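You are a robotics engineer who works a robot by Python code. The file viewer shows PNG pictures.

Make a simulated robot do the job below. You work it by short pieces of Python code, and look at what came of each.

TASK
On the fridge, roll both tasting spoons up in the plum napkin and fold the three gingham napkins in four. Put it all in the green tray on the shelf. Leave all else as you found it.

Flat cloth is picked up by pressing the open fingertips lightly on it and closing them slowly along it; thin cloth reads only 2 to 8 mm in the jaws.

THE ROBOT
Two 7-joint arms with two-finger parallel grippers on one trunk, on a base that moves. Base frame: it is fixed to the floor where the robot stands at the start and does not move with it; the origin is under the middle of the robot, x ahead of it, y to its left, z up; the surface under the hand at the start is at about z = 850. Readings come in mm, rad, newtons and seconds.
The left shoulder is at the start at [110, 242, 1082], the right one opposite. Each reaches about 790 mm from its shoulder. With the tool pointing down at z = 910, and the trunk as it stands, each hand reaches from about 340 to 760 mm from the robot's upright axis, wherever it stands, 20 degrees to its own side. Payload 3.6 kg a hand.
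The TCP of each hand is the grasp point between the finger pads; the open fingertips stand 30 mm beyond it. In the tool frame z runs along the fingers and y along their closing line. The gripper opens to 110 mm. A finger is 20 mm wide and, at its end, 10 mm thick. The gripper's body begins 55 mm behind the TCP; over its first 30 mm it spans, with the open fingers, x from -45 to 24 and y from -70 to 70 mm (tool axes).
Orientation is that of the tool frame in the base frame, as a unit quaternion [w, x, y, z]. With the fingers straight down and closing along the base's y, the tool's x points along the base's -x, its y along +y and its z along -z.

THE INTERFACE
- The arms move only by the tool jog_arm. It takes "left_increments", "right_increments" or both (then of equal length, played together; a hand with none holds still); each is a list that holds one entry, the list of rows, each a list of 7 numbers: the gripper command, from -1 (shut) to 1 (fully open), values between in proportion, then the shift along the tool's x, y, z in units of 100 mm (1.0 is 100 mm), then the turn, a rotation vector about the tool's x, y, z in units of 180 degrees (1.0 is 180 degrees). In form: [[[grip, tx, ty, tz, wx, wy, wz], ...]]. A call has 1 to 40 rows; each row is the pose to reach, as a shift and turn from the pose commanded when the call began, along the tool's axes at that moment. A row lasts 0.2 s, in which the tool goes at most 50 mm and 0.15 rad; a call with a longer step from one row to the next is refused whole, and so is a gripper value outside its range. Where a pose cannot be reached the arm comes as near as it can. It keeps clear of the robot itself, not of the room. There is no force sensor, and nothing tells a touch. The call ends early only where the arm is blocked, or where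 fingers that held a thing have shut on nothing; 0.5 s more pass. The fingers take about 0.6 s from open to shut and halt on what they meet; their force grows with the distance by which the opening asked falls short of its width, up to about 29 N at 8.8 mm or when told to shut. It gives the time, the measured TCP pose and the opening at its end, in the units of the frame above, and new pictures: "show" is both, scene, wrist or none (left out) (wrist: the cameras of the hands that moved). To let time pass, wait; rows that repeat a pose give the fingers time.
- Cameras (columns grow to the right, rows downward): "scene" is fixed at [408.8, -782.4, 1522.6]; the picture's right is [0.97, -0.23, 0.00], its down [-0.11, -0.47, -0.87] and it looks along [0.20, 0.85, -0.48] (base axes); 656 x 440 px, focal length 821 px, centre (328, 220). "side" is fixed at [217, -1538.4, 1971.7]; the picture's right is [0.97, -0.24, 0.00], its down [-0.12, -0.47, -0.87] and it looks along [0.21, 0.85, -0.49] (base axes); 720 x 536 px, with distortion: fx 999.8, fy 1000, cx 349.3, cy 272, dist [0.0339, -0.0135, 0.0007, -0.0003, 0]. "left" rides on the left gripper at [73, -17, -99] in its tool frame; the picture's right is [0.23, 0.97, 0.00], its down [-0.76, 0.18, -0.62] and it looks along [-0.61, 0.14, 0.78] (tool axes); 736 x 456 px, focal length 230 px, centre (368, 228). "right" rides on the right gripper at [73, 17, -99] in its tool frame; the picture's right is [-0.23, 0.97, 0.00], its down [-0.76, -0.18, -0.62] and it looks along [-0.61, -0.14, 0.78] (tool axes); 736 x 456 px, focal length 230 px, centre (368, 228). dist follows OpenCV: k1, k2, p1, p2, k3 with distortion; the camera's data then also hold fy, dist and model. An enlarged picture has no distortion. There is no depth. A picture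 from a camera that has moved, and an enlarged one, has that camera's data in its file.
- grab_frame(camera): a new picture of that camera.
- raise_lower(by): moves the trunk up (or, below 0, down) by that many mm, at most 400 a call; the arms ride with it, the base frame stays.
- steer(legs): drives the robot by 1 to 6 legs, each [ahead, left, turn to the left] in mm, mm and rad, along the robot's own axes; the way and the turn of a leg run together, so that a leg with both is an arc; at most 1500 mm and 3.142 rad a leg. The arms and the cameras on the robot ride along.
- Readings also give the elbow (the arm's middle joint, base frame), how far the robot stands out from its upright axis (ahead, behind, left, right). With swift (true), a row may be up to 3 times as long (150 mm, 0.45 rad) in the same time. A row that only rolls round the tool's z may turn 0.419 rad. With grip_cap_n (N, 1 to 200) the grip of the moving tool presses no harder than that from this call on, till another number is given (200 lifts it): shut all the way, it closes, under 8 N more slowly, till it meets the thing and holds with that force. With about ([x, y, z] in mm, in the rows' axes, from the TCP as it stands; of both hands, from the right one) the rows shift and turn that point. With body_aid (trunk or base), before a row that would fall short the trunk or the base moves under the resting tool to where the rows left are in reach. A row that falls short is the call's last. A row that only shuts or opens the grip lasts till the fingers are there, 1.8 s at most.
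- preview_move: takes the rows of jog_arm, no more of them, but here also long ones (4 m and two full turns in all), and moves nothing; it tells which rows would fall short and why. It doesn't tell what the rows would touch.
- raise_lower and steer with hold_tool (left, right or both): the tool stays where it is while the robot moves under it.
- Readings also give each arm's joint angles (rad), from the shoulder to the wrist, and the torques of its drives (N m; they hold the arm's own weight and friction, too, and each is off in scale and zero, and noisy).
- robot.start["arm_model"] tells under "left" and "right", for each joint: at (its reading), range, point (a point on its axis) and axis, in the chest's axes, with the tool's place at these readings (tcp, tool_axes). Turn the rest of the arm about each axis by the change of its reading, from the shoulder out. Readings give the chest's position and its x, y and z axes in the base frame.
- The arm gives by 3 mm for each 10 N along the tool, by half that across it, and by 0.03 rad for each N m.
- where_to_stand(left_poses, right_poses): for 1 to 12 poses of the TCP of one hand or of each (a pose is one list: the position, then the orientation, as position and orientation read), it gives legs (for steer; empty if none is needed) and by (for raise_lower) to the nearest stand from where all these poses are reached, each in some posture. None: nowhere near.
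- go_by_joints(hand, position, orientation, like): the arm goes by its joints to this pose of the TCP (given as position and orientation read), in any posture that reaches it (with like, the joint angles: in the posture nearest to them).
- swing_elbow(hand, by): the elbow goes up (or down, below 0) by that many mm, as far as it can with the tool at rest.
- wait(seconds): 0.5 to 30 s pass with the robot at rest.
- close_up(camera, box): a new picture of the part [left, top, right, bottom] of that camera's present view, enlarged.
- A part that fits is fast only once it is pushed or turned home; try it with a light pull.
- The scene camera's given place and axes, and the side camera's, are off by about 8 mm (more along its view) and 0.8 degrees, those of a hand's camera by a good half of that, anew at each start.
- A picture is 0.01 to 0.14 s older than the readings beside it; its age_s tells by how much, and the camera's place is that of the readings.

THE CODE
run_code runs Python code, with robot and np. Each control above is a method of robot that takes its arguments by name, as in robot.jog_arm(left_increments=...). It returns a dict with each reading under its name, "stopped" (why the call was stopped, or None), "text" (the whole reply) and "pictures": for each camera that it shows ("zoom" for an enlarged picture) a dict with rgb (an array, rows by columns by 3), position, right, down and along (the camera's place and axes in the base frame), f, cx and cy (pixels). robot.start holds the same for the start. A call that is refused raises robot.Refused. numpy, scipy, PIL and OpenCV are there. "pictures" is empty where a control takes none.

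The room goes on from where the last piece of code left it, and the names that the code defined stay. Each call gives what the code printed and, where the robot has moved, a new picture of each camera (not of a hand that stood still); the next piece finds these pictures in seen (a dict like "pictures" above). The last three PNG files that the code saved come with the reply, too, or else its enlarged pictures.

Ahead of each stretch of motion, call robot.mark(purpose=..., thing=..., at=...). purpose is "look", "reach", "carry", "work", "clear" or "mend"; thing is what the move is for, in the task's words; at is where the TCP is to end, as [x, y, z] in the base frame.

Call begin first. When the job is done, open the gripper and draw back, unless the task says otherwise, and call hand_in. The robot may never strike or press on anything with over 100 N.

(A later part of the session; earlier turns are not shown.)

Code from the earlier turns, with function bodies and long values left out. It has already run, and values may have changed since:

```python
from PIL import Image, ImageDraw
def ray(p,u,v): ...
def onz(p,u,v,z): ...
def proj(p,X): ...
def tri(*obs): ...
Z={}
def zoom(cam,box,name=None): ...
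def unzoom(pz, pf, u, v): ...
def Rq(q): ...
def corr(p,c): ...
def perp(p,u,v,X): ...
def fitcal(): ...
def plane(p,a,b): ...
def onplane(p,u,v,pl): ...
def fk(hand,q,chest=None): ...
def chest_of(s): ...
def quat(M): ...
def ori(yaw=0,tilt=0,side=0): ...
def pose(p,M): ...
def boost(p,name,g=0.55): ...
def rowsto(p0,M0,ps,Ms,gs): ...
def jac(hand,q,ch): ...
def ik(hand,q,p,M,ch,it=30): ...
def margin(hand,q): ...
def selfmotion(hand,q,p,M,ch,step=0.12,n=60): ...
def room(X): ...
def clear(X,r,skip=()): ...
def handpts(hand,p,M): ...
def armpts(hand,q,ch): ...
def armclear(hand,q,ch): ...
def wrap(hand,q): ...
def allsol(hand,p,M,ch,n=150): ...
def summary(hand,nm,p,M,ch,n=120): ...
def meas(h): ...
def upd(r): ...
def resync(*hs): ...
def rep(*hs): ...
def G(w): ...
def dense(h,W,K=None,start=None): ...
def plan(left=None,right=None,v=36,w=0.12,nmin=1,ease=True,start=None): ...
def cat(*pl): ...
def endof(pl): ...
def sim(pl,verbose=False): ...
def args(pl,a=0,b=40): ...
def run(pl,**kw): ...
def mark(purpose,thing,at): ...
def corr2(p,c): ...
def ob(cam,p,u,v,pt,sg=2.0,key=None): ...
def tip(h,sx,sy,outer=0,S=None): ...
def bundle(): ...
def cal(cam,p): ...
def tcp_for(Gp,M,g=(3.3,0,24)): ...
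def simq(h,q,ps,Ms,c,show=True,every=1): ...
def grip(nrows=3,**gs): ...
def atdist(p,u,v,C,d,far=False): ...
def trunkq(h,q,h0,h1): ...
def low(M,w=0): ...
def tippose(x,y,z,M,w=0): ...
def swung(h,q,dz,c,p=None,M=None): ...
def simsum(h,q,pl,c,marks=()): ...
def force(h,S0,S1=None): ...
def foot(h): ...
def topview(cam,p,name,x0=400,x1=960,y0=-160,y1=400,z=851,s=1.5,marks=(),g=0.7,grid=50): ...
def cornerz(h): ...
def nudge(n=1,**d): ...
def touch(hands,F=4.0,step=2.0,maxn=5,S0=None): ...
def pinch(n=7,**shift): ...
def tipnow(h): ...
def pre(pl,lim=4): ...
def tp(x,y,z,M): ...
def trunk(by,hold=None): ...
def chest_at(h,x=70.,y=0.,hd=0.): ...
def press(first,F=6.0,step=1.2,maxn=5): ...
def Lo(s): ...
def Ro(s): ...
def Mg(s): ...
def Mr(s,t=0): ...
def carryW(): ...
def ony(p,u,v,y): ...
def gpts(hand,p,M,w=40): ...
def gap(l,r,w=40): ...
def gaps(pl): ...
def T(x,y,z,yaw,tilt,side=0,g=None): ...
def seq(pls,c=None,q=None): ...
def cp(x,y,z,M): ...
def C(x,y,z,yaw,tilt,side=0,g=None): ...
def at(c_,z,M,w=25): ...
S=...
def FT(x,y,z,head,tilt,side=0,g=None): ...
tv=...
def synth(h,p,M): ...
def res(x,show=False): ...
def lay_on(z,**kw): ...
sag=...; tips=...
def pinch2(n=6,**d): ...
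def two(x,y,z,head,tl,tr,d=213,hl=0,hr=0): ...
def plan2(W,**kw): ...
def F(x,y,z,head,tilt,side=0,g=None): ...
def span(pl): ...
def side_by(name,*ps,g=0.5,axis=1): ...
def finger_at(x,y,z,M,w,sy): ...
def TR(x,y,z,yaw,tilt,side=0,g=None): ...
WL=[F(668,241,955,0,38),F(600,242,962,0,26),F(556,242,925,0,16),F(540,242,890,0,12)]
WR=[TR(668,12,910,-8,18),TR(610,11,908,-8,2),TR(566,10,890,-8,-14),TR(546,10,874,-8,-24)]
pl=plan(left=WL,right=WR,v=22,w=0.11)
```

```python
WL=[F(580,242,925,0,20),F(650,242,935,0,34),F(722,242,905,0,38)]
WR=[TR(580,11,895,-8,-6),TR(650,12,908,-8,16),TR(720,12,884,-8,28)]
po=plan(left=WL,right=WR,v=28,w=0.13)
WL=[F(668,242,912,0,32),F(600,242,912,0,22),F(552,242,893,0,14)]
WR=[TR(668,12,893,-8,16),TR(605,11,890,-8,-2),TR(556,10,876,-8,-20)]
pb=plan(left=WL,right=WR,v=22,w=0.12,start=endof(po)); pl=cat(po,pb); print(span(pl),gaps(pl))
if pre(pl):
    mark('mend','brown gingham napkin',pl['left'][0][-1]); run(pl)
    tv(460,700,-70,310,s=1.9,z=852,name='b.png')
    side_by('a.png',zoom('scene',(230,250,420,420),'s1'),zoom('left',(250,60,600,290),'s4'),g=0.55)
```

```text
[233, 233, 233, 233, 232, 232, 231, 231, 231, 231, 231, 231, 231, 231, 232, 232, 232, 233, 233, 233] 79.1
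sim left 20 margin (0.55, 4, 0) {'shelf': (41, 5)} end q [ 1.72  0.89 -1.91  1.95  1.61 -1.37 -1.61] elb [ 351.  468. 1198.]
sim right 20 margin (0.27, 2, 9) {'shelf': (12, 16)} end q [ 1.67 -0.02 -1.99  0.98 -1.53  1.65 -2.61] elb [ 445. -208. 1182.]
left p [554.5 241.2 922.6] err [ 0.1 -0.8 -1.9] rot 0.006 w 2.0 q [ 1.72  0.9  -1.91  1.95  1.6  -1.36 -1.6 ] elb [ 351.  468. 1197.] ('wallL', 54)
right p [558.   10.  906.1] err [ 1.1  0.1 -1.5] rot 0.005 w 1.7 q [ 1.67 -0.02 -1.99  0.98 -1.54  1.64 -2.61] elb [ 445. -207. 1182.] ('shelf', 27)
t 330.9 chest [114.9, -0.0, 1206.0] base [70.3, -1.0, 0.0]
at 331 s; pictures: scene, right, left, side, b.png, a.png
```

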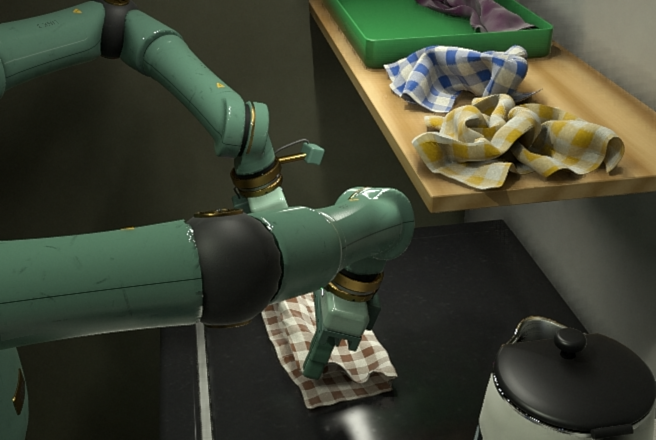

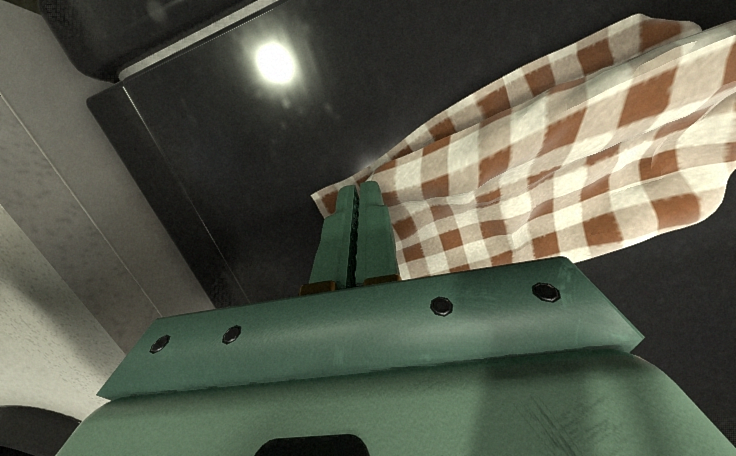

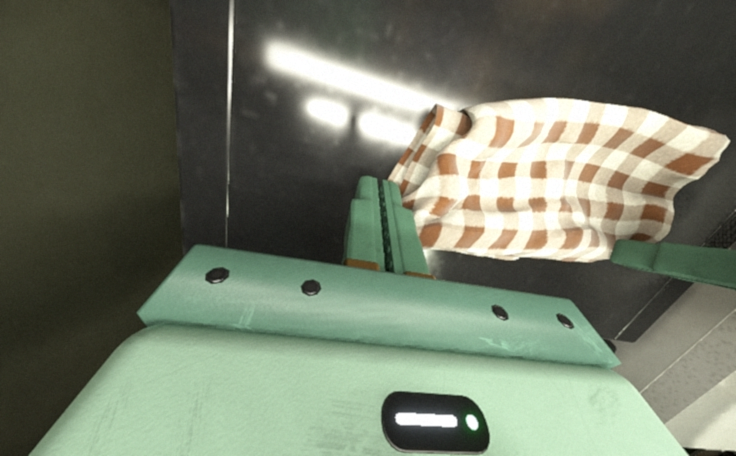

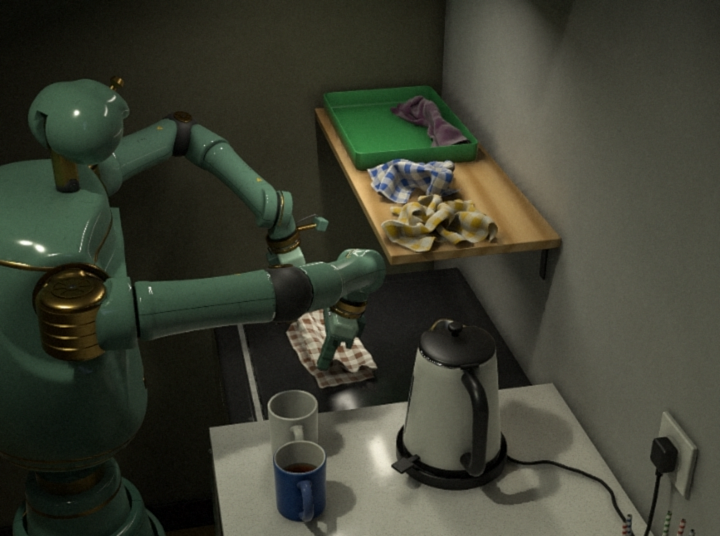

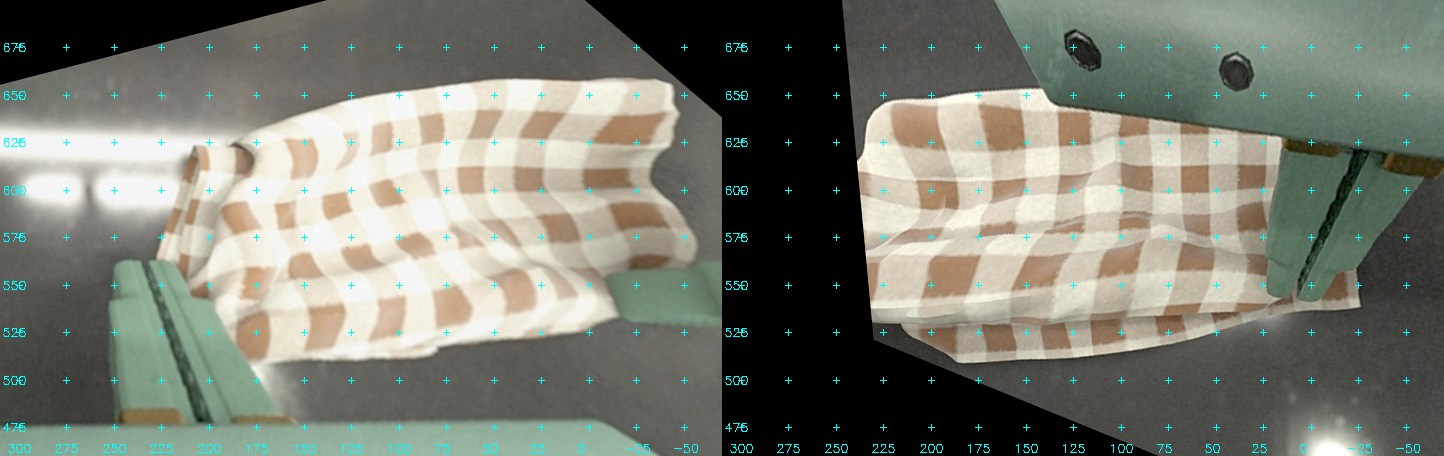

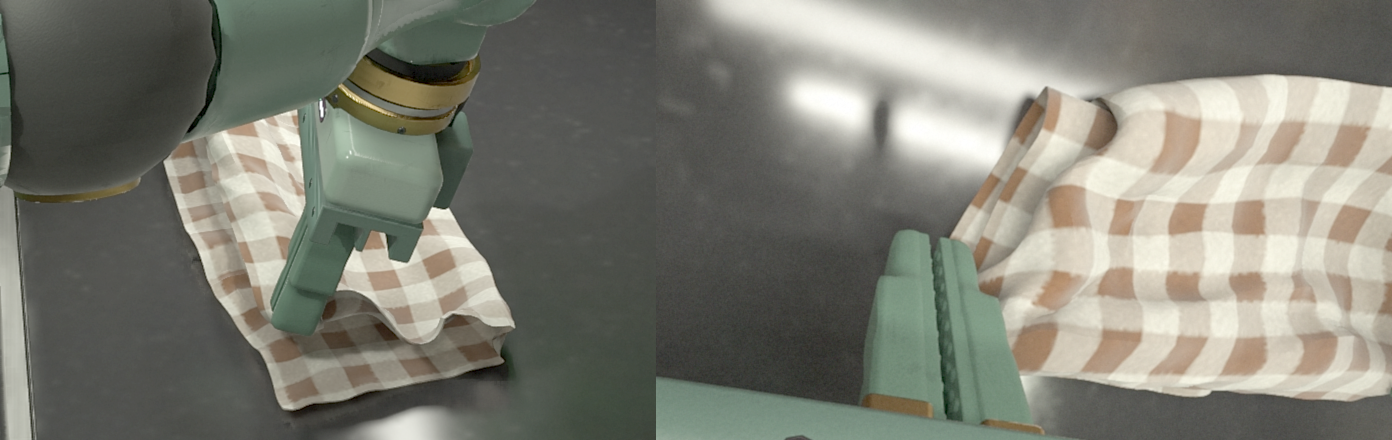

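```python
import inspect
rep()
tv(450,720,-80,300,s=2.0,name='a.png')
Image.fromarray(np.vstack([S['left']['rgb'],S['right']['rgb']])).save('b.png')
Image.fromarray(robot.grab_frame(camera='side')['pictures']['side']['rgb']).save('c.png')
```

```text
left p [554.5 241.2 922.6] err [ 0.1 -0.8 -1.9] rot 0.006 w 2.0 q [ 1.72  0.9  -1.91  1.95  1.6  -1.36 -1.6 ] elb [ 351.  468. 1197.] ('wallL', 54)
right p [558.   10.  906.1] err [ 1.1  0.1 -1.5] rot 0.005 w 1.7 q [ 1.67 -0.02 -1.99  0.98 -1.54  1.64 -2.61] elb [ 445. -207. 1182.] ('shelf', 27)
t 330.9 chest [114.9, -0.0, 1206.0] base [70.3, -1.0, 0.0]
at 331 s; pictures: a.png, b.png, c.png
```

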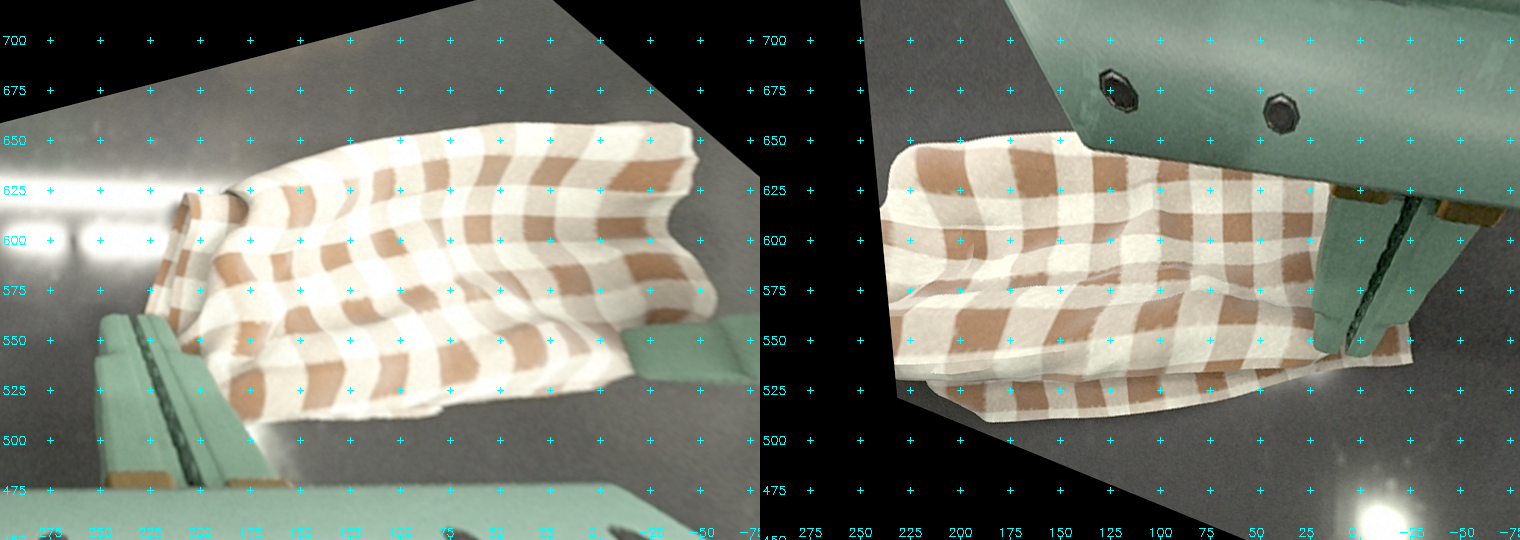

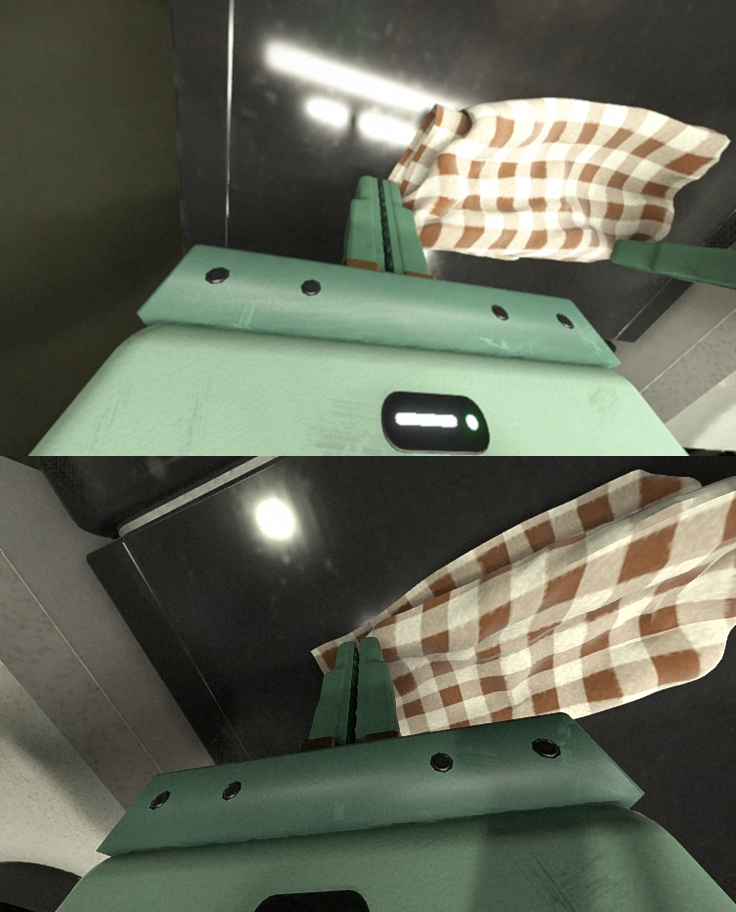

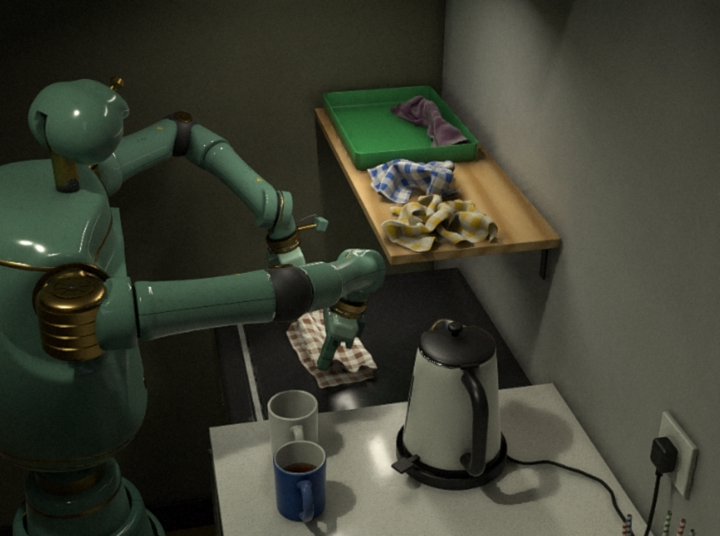

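```python
pl=plan(left=[F(538,238,868,0,22),F(532,235,851,0,24)],right=[TR(550,6,864,-8,-20),TR(548,4,854,-8,-20)],v=14)
print(span(pl))
if pre(pl):
    mark('work','brown gingham napkin',pl['left'][0][-1]); run(pl); sag()
    tv(450,720,-80,300,s=2.0,name='a.png'); tips('b.png')
```

```text
[233, 233, 232, 232, 232, 232]
sim left 6 margin (0.42, 4, 5) {} end q [ 1.58  0.94 -1.95  2.1   1.17 -1.3  -1.36] elb [ 338.  477. 1168.]
sim right 6 margin (0.38, 2, 0) {'shelf': (28, 0)} end q [ 1.63 -0.   -2.    1.02 -1.55  1.6  -2.58] elb [ 445. -215. 1171.]
left p [529.4 233.8 881.2] err [ 0.5 -1.2 -1.3] rot 0.01 w 2.0 q [ 1.57  0.93 -1.94  2.1   1.16 -1.3  -1.35] elb [ 338.  476. 1166.] ('wallL', 46)
right p [549.4   4.3 884.6] err [ 0.5  0.4 -1. ] rot 0.005 w 1.7 q [ 1.63  0.   -2.    1.02 -1.55  1.59 -2.57] elb [ 444. -215. 1171.] ('shelf', 48)
t 332.5 chest [114.5, 0.3, 1206.0] base [70.3, -1.0, 0.0]
left cmd 851.0 meas 849.7
right cmd 854.0 meas 853.0
at 333 s; pictures: scene, right, left, side, a.png, b.png
```

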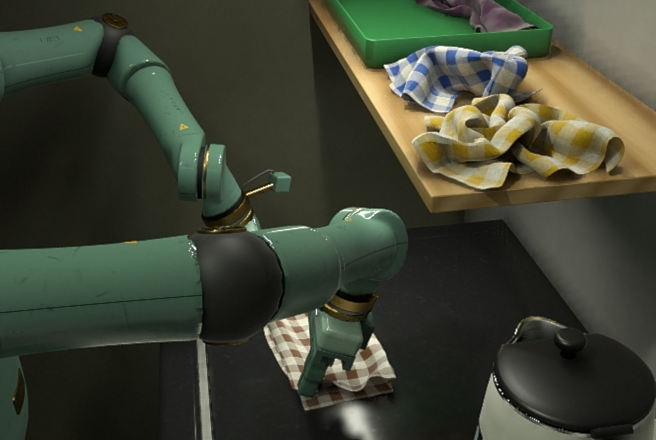

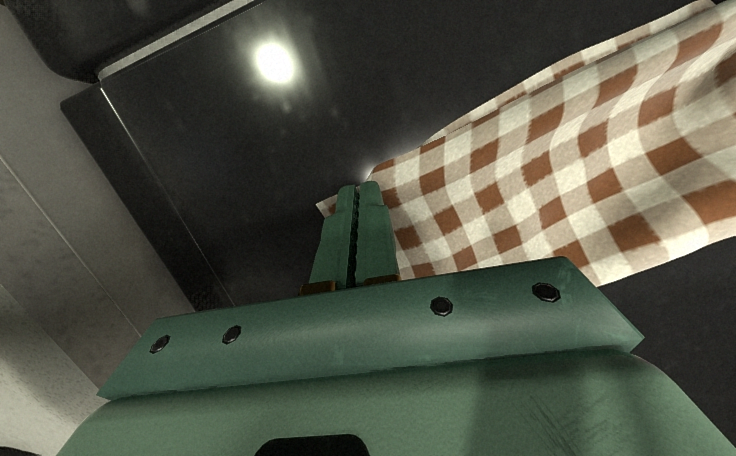

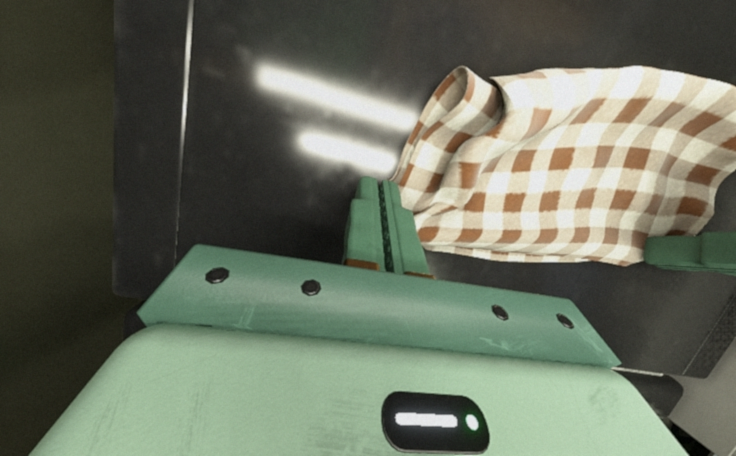

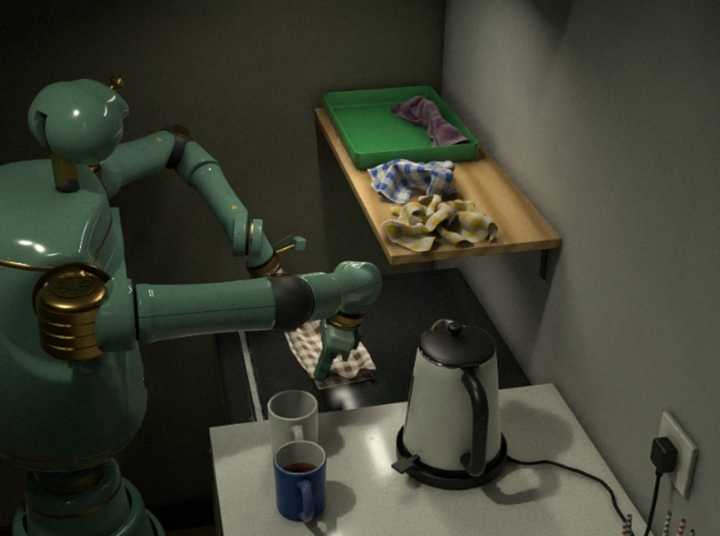

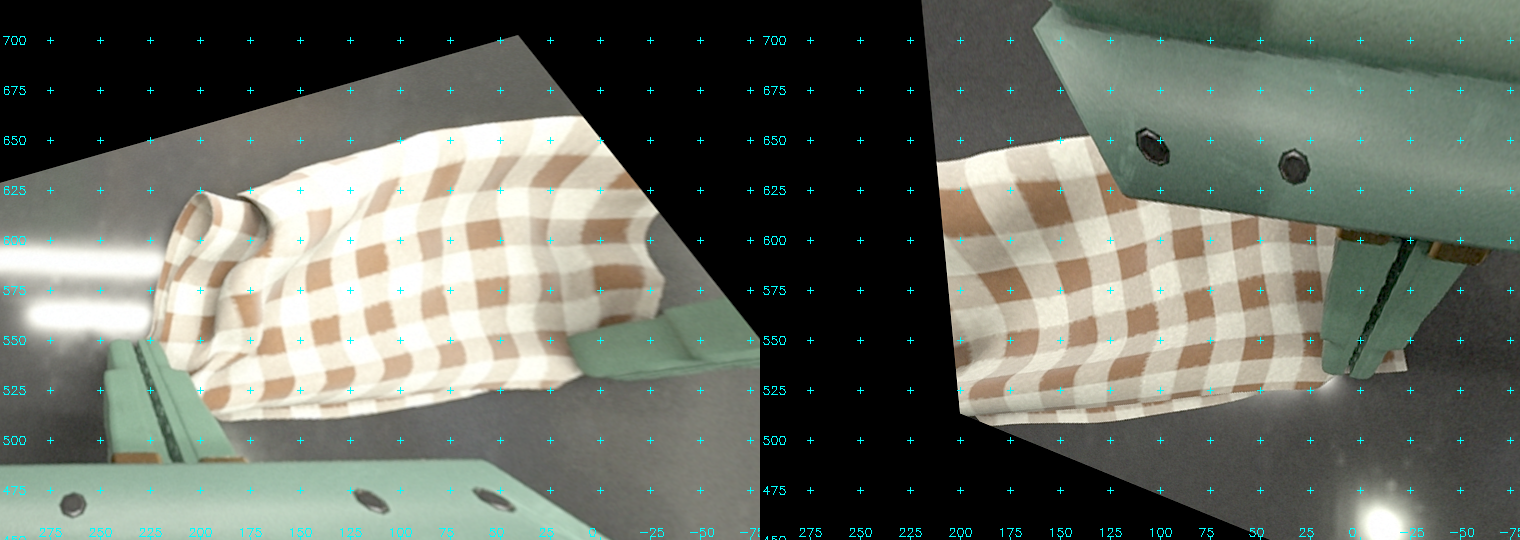

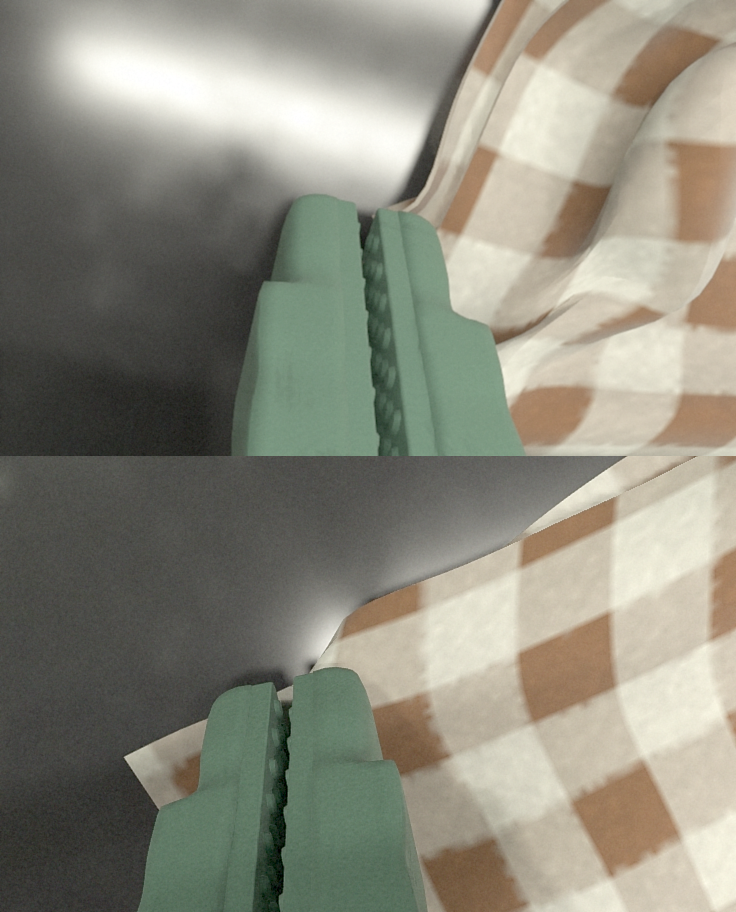

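```python
mark('clear','brown gingham napkin',(520,250,960))
pl=plan(left=[F(532,246,851,0,24,g=G(24))],right=[TR(546,-10,854,-8,-20,g=G(28))],nmin=5,ease=False)
run(pl)
pl=plan(left=[F(530,250,885,0,24,g=G(26)),F(520,235,925,0,24,g=G(26))],right=[TR(546,-14,885,-8,-18,g=G(28)),TR(545,-15,925,-8,-5,g=G(28))],v=30)
if pre(pl):
    run(pl)
    tv(450,720,-80,300,s=2.0,name='a.png')
```

```text
left p [529.3 244.7 879.9] err [ 0.4 -1.3 -2.6] rot 0.008 w 23.8 q [ 1.57  0.96 -1.94  2.1   1.15 -1.29 -1.38] elb [ 331.  482. 1166.] ('wallL', 41)
right p [548.  -10.8 883.4] err [ 1.1 -0.7 -2.2] rot 0.006 w 28.1 q [ 1.64  0.05 -2.    1.08 -1.56  1.57 -2.56] elb [ 446. -231. 1172.] ('shelf', 48)
t 333.9 chest [114.7, 0.2, 1206.0] base [70.3, -1.0, 0.0]
sim left 5 margin (0.27, 4, 4) {'wallL': (30, 2)} end q [ 1.75  1.   -1.9   2.24  1.4  -1.45 -1.35] elb [ 325.  490. 1204.]
sim right 5 margin (0.46, 7, 0) {'shelf': (16, 2)} end q [ 1.86  0.16 -1.98  1.49 -1.7   1.45 -2.19] elb [ 444. -266. 1242.]
left p [517.3 234.5 954.2] err [ 0.4 -0.5 -2.3] rot 0.008 w 27.1 q [ 1.77  1.   -1.93  2.24  1.39 -1.44 -1.33] elb [ 327.  489. 1206.] ('wallL', 34)
right p [538.  -14.2 954.1] err [ 0.3 -0.2 -1.7] rot 0.003 w 28.1 q [ 1.86  0.17 -1.98  1.5  -1.71  1.45 -2.18] elb [ 444. -267. 1240.] ('shelf', 38)
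t 335.4 chest [114.9, 0.3, 1205.0] base [70.3, -1.0, 0.0]
at 335 s; pictures: scene, right, left, side, a.png
```

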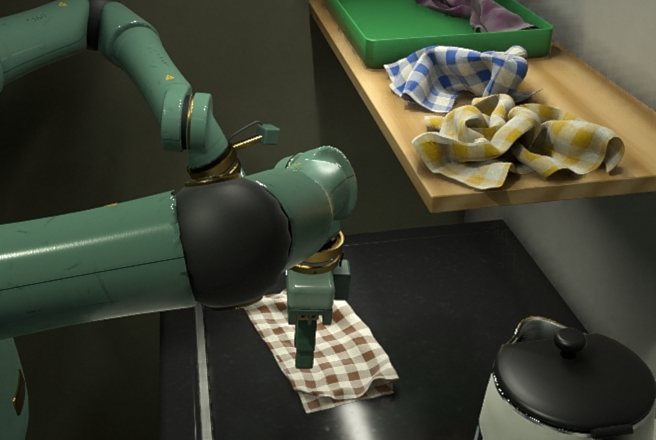

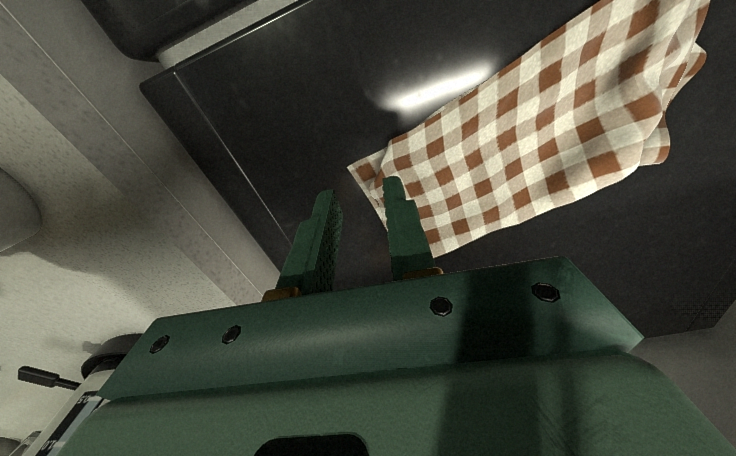

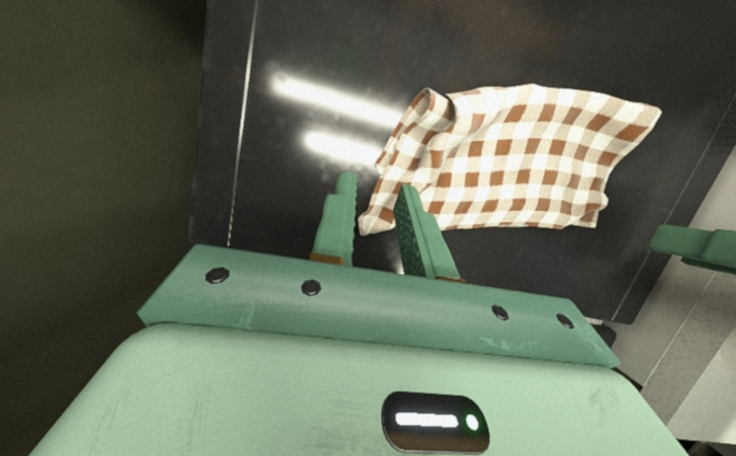

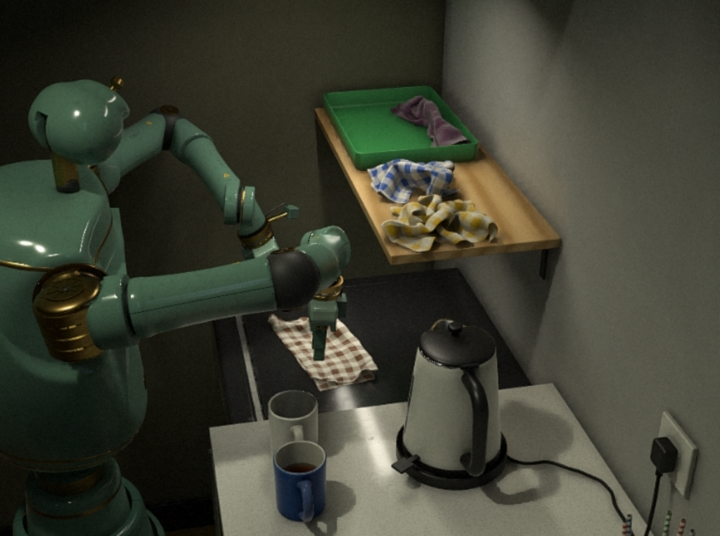

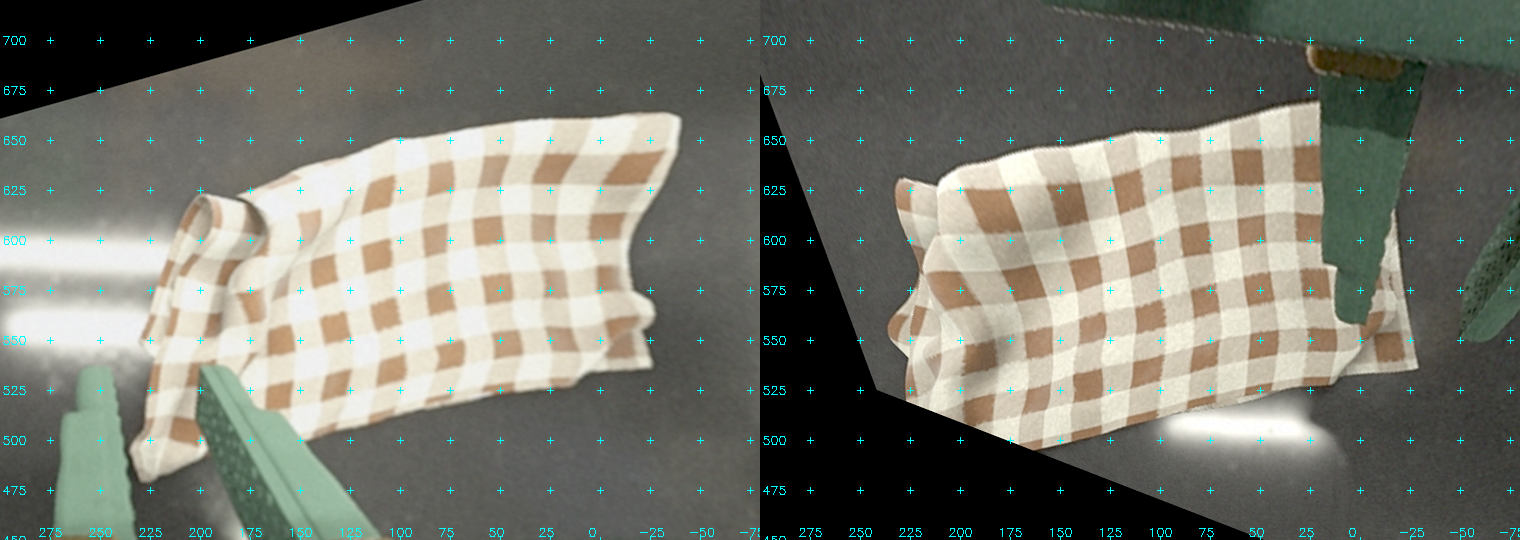

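```python
a=zoom('left',(340,70,520,250),'l'); b=zoom('right',(590,0,736,180),'r')
side_by('a.png',a,b)
c=zoom('side',(255,295,395,400),'s'); d=zoom('scene',(230,280,410,420),'sc')
side_by('b.png',c,d)
```

```text
at 335 s; pictures: a.png, b.png
```

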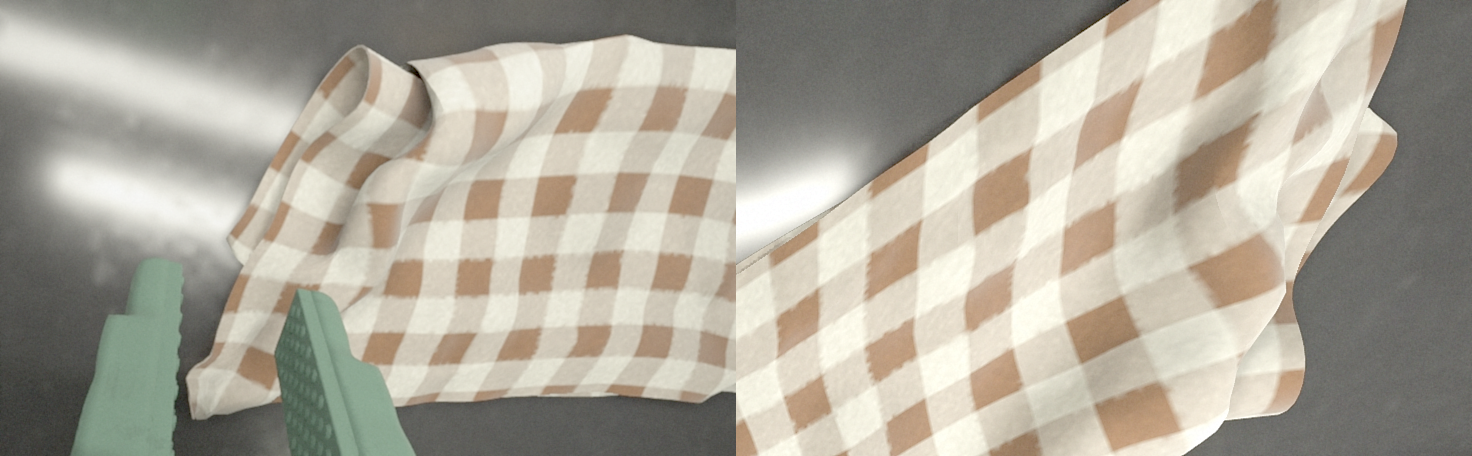

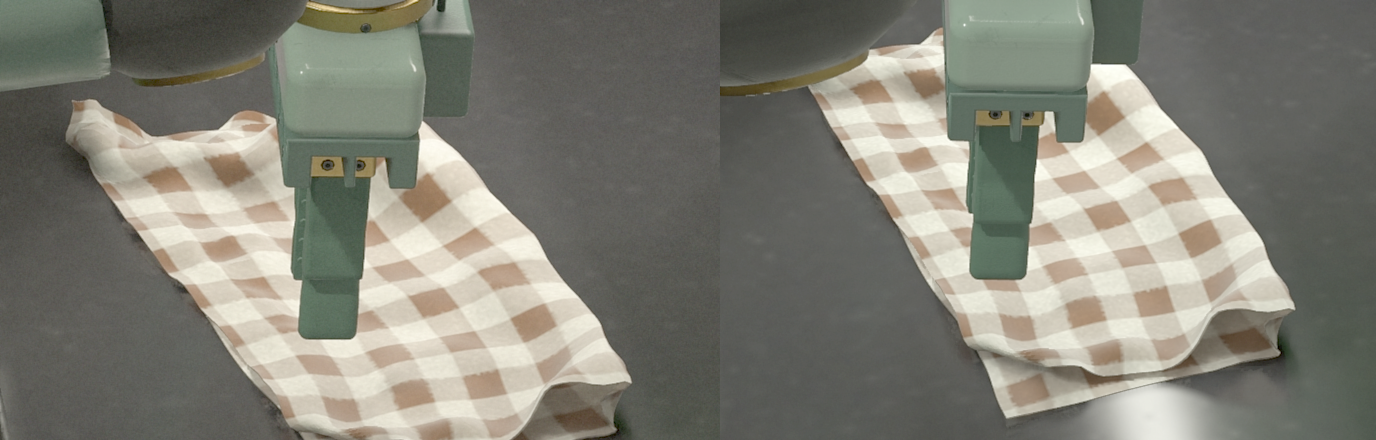

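```python
pl=plan(left=[F(556,214,890,8,24,g=G(4)),F(563,207,866,10,24,g=G(3))],right=[C(580,15,895,0,6,g=G(28)),C(588,22,872,5,8,g=G(28))],v=30)
p2=plan(left=[F(563,207,846.5,10,24)],right=[C(588,22,851,5,8)],v=10,start=endof(pl))
pl=cat(pl,p2); print(gaps(pl))
if pre(pl):
    mark('work','brown gingham napkin',pl['left'][0][-1]); run(pl); sag()
    tv(450,720,-80,300,s=2.0,name='a.png'); tips('b.png')
```

```text
44.4
sim left 9 margin (0.32, 4, 0) {'wallL': (41, 0)} end q [ 1.6   0.76 -1.95  1.95  1.25 -1.38 -1.14] elb [ 377.  436. 1167.]
sim right 9 margin (0.39, 2, 7) {'shelf': (32, 1)} end q [ 1.71 -0.01 -2.06  1.23 -1.87  1.24 -2.31] elb [ 446. -213. 1192.]
left p [560.4 205.4 879.4] err [ 0.4 -1.1  1.4] rot 0.009 w 3.3 q [ 1.59  0.76 -1.94  1.96  1.24 -1.39 -1.12] elb [ 377.  436. 1165.] ('fridge', 66)
right p [594.3  21.8 881.4] err [ 0.6 -0.7 -0.7] rot 0.003 w 28.1 q [ 1.71 -0.01 -2.06  1.23 -1.87  1.24 -2.31] elb [ 446. -212. 1192.] ('shelf', 67)
t 337.7 chest [114.0, 0.1, 1205.2] base [70.3, -1.0, 0.0]
left cmd 846.5 meas 847.9
right cmd 851.0 meas 850.2
at 338 s; pictures: scene, right, left, side, a.png, b.png
```

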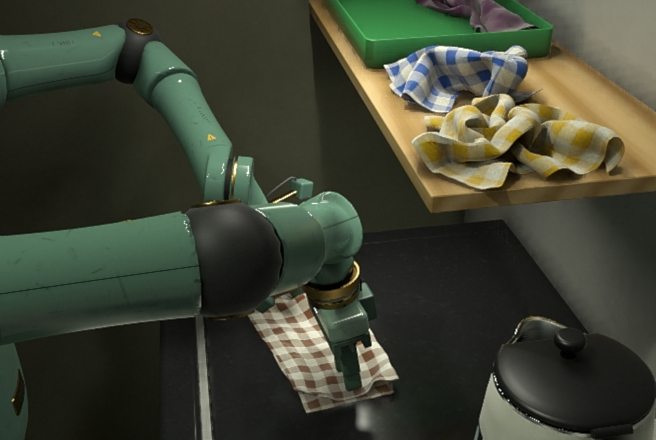

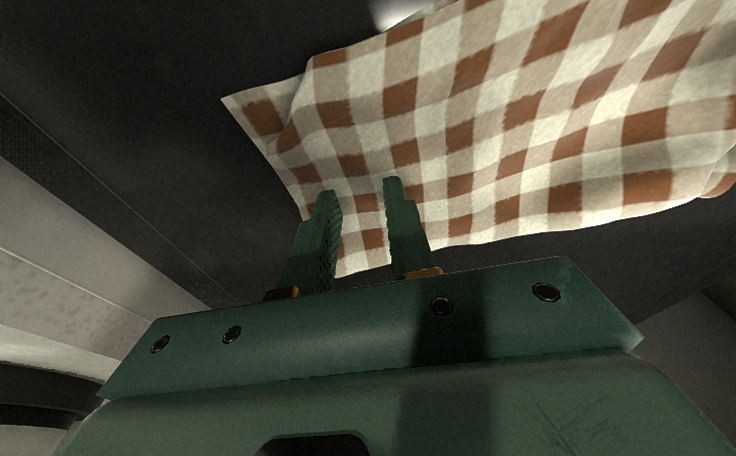

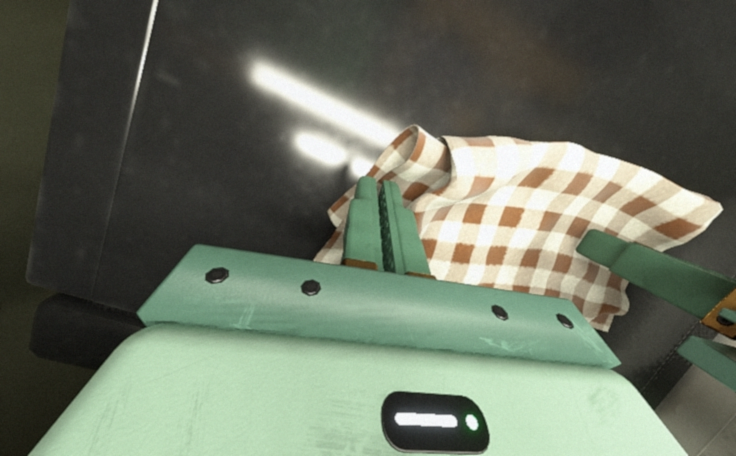

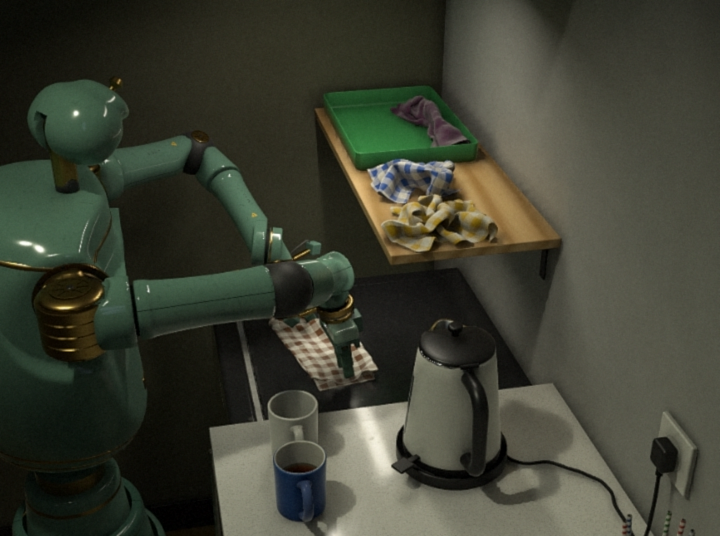

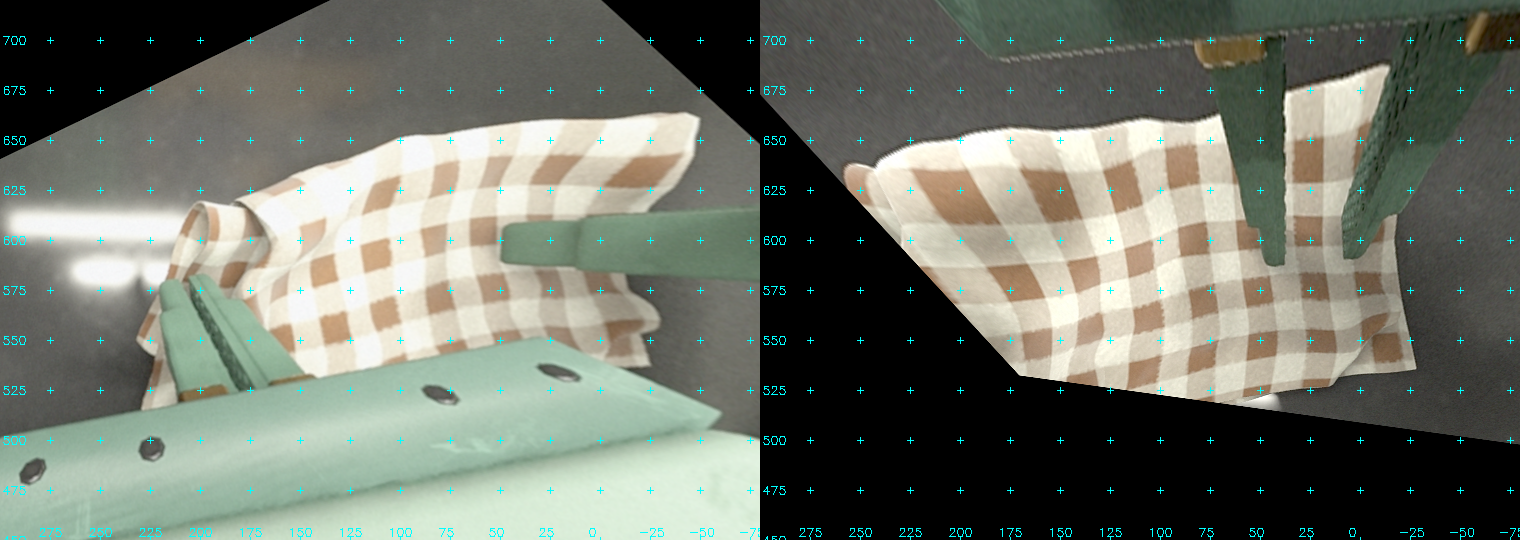

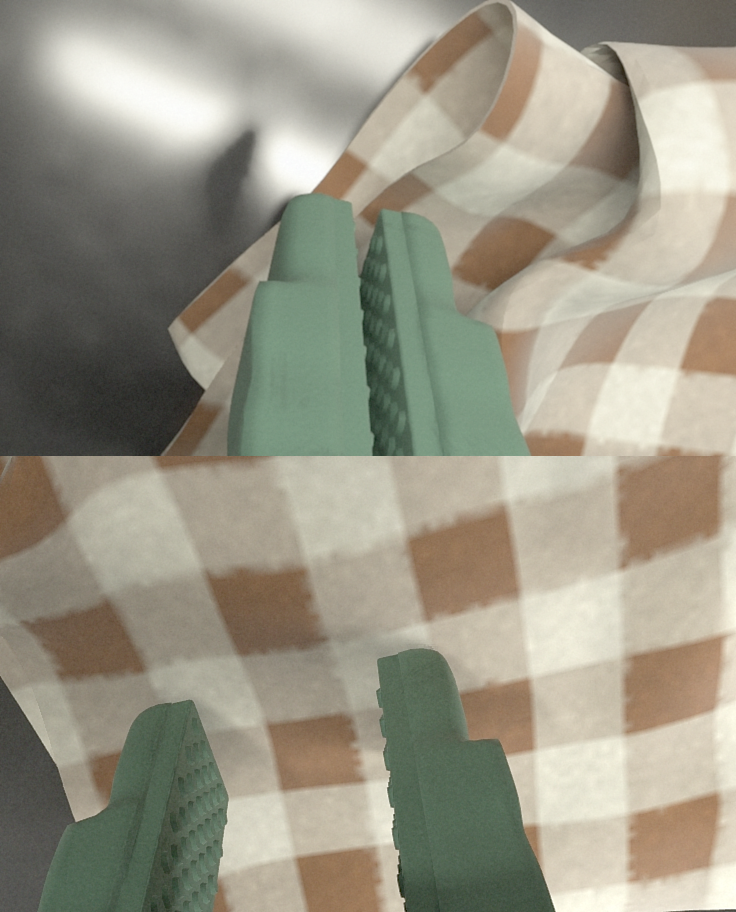

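```python
p1=plan(left=[F(563,207,847,10,24)],right=[C(588,22,848.5,5,8)],nmin=1,ease=False)
p2=plan(left=[F(560,238,847,10,24)],right=[C(588,22,848.5,5,8)],v=6,start=endof(p1))
pl=cat(p1,p2)
if pre(pl):
    run(pl); sag()
    tv(450,720,-80,300,s=2.0,name='a.png'); tips('b.png')
```

```text
sim left 8 margin (0.54, 4, 7) {} end q [ 1.59  0.85 -1.95  1.98  1.23 -1.34 -1.22] elb [ 357.  458. 1168.]
sim right 8 margin (0.39, 2, 7) {} end q [ 1.71 -0.01 -2.06  1.22 -1.87  1.24 -2.31] elb [ 445. -212. 1191.]
left p [556.8 234.8 879.5] err [-0.2 -2.7  1. ] rot 0.011 w 3.3 q [ 1.59  0.85 -1.94  1.99  1.22 -1.35 -1.2 ] elb [ 358.  458. 1167.] ('wallL', 64)
right p [594.4  21.9 881.4] err [ 0.7 -0.6  1.8] rot 0.003 w 28.1 q [ 1.71 -0.01 -2.06  1.23 -1.87  1.24 -2.31] elb [ 446. -211. 1192.] ('shelf', 67)
t 339.6 chest [113.8, -0.2, 1205.1] base [70.3, -1.0, 0.0]
left cmd 847.0 meas 848.0
right cmd 848.5 meas 850.2
at 340 s; pictures: scene, left, side, a.png, b.png
```

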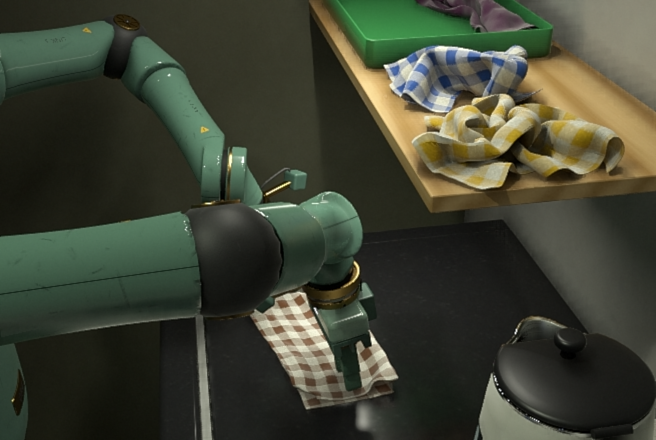

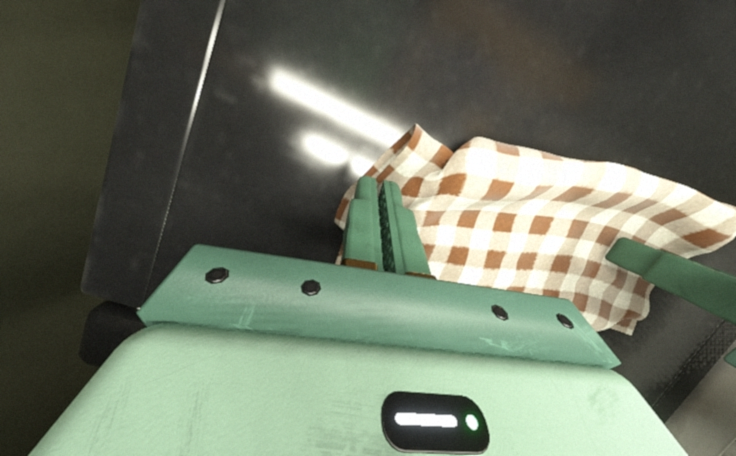

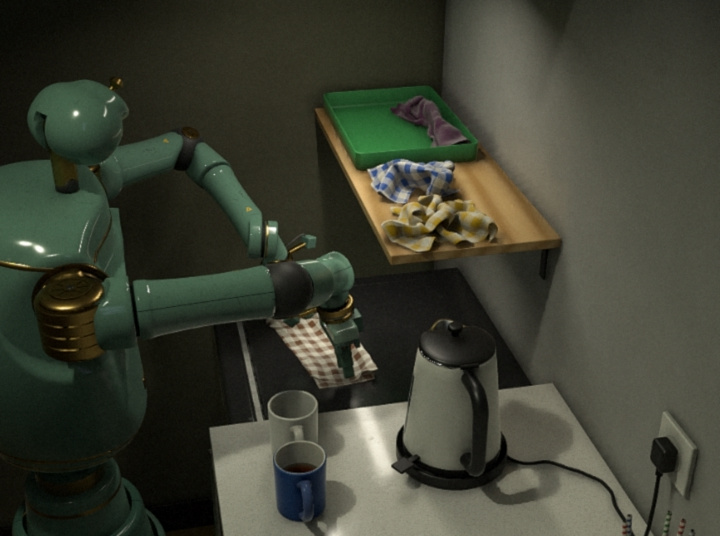

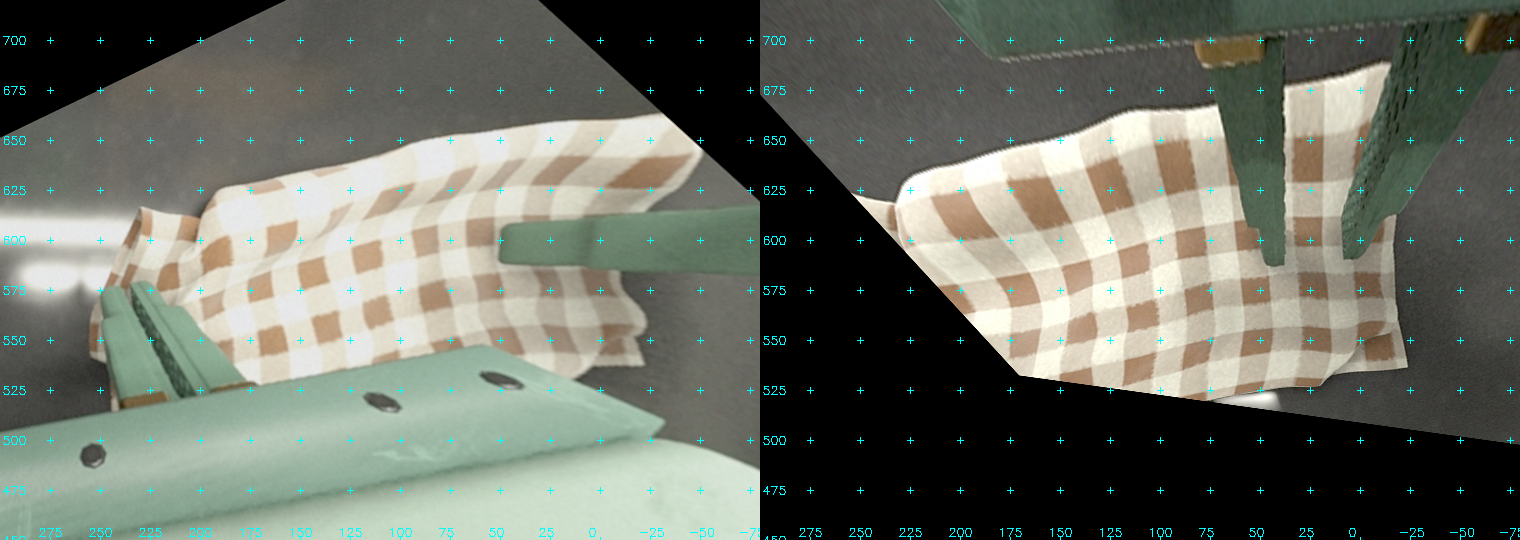

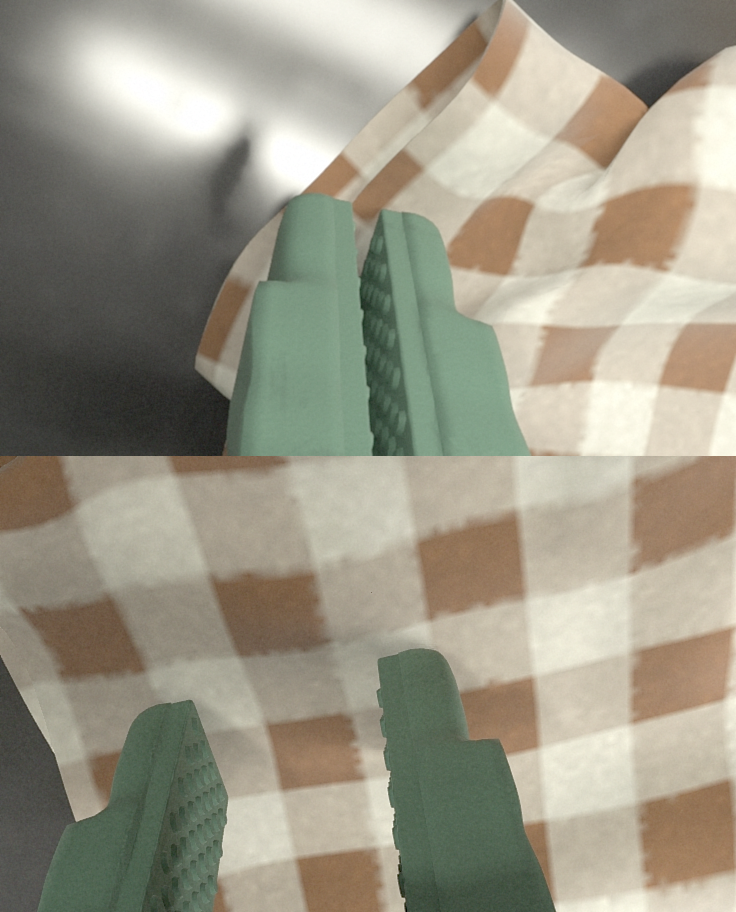

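```python
pl=plan(left=[F(559,237,875,10,24,g=G(6)),F(560,195,920,10,26,g=G(30)),F(565,150,928,11,28,g=G(55)),F(570,118,925,11,30,g=G(66))],
        right=[C(586,20,880,5,8,g=G(28)),T(560,-30,930,30,8),T(535,-85,975,58,12),T(520,-120,1005,85,18)],v=36)
print(gaps(pl))
if pre(pl):
    mark('reach','brown gingham napkin',pl['left'][0][-1]); run(pl)
    tv(450,720,-80,300,s=2.0,name='a.png')
```

```text
74.6
sim left 15 margin (0.44, 4, 5) {} end q [ 1.75  0.51 -1.9   1.99  1.44 -1.63 -0.84] elb [ 419.  370. 1208.]
sim right 15 margin (-0.86, 7, 14) {'shelf': (43, 1)} end q [ 2.06  0.73 -1.98  1.95 -1.6   1.21 -3.86] elb [ 371. -431. 1279.]
preview: right hand would fall short: row 10, 11, 12, 13, 14, 15 (row 10: joint 7 at its end (1 is at the shoulder); short by 15.0 mm and 0.122 rad; another posture of the arm reaches the last pose; with body_aid the robot looks for a place from which the rows are in reach)
NOT RUN
at 340 s; pictures: scene, side
```

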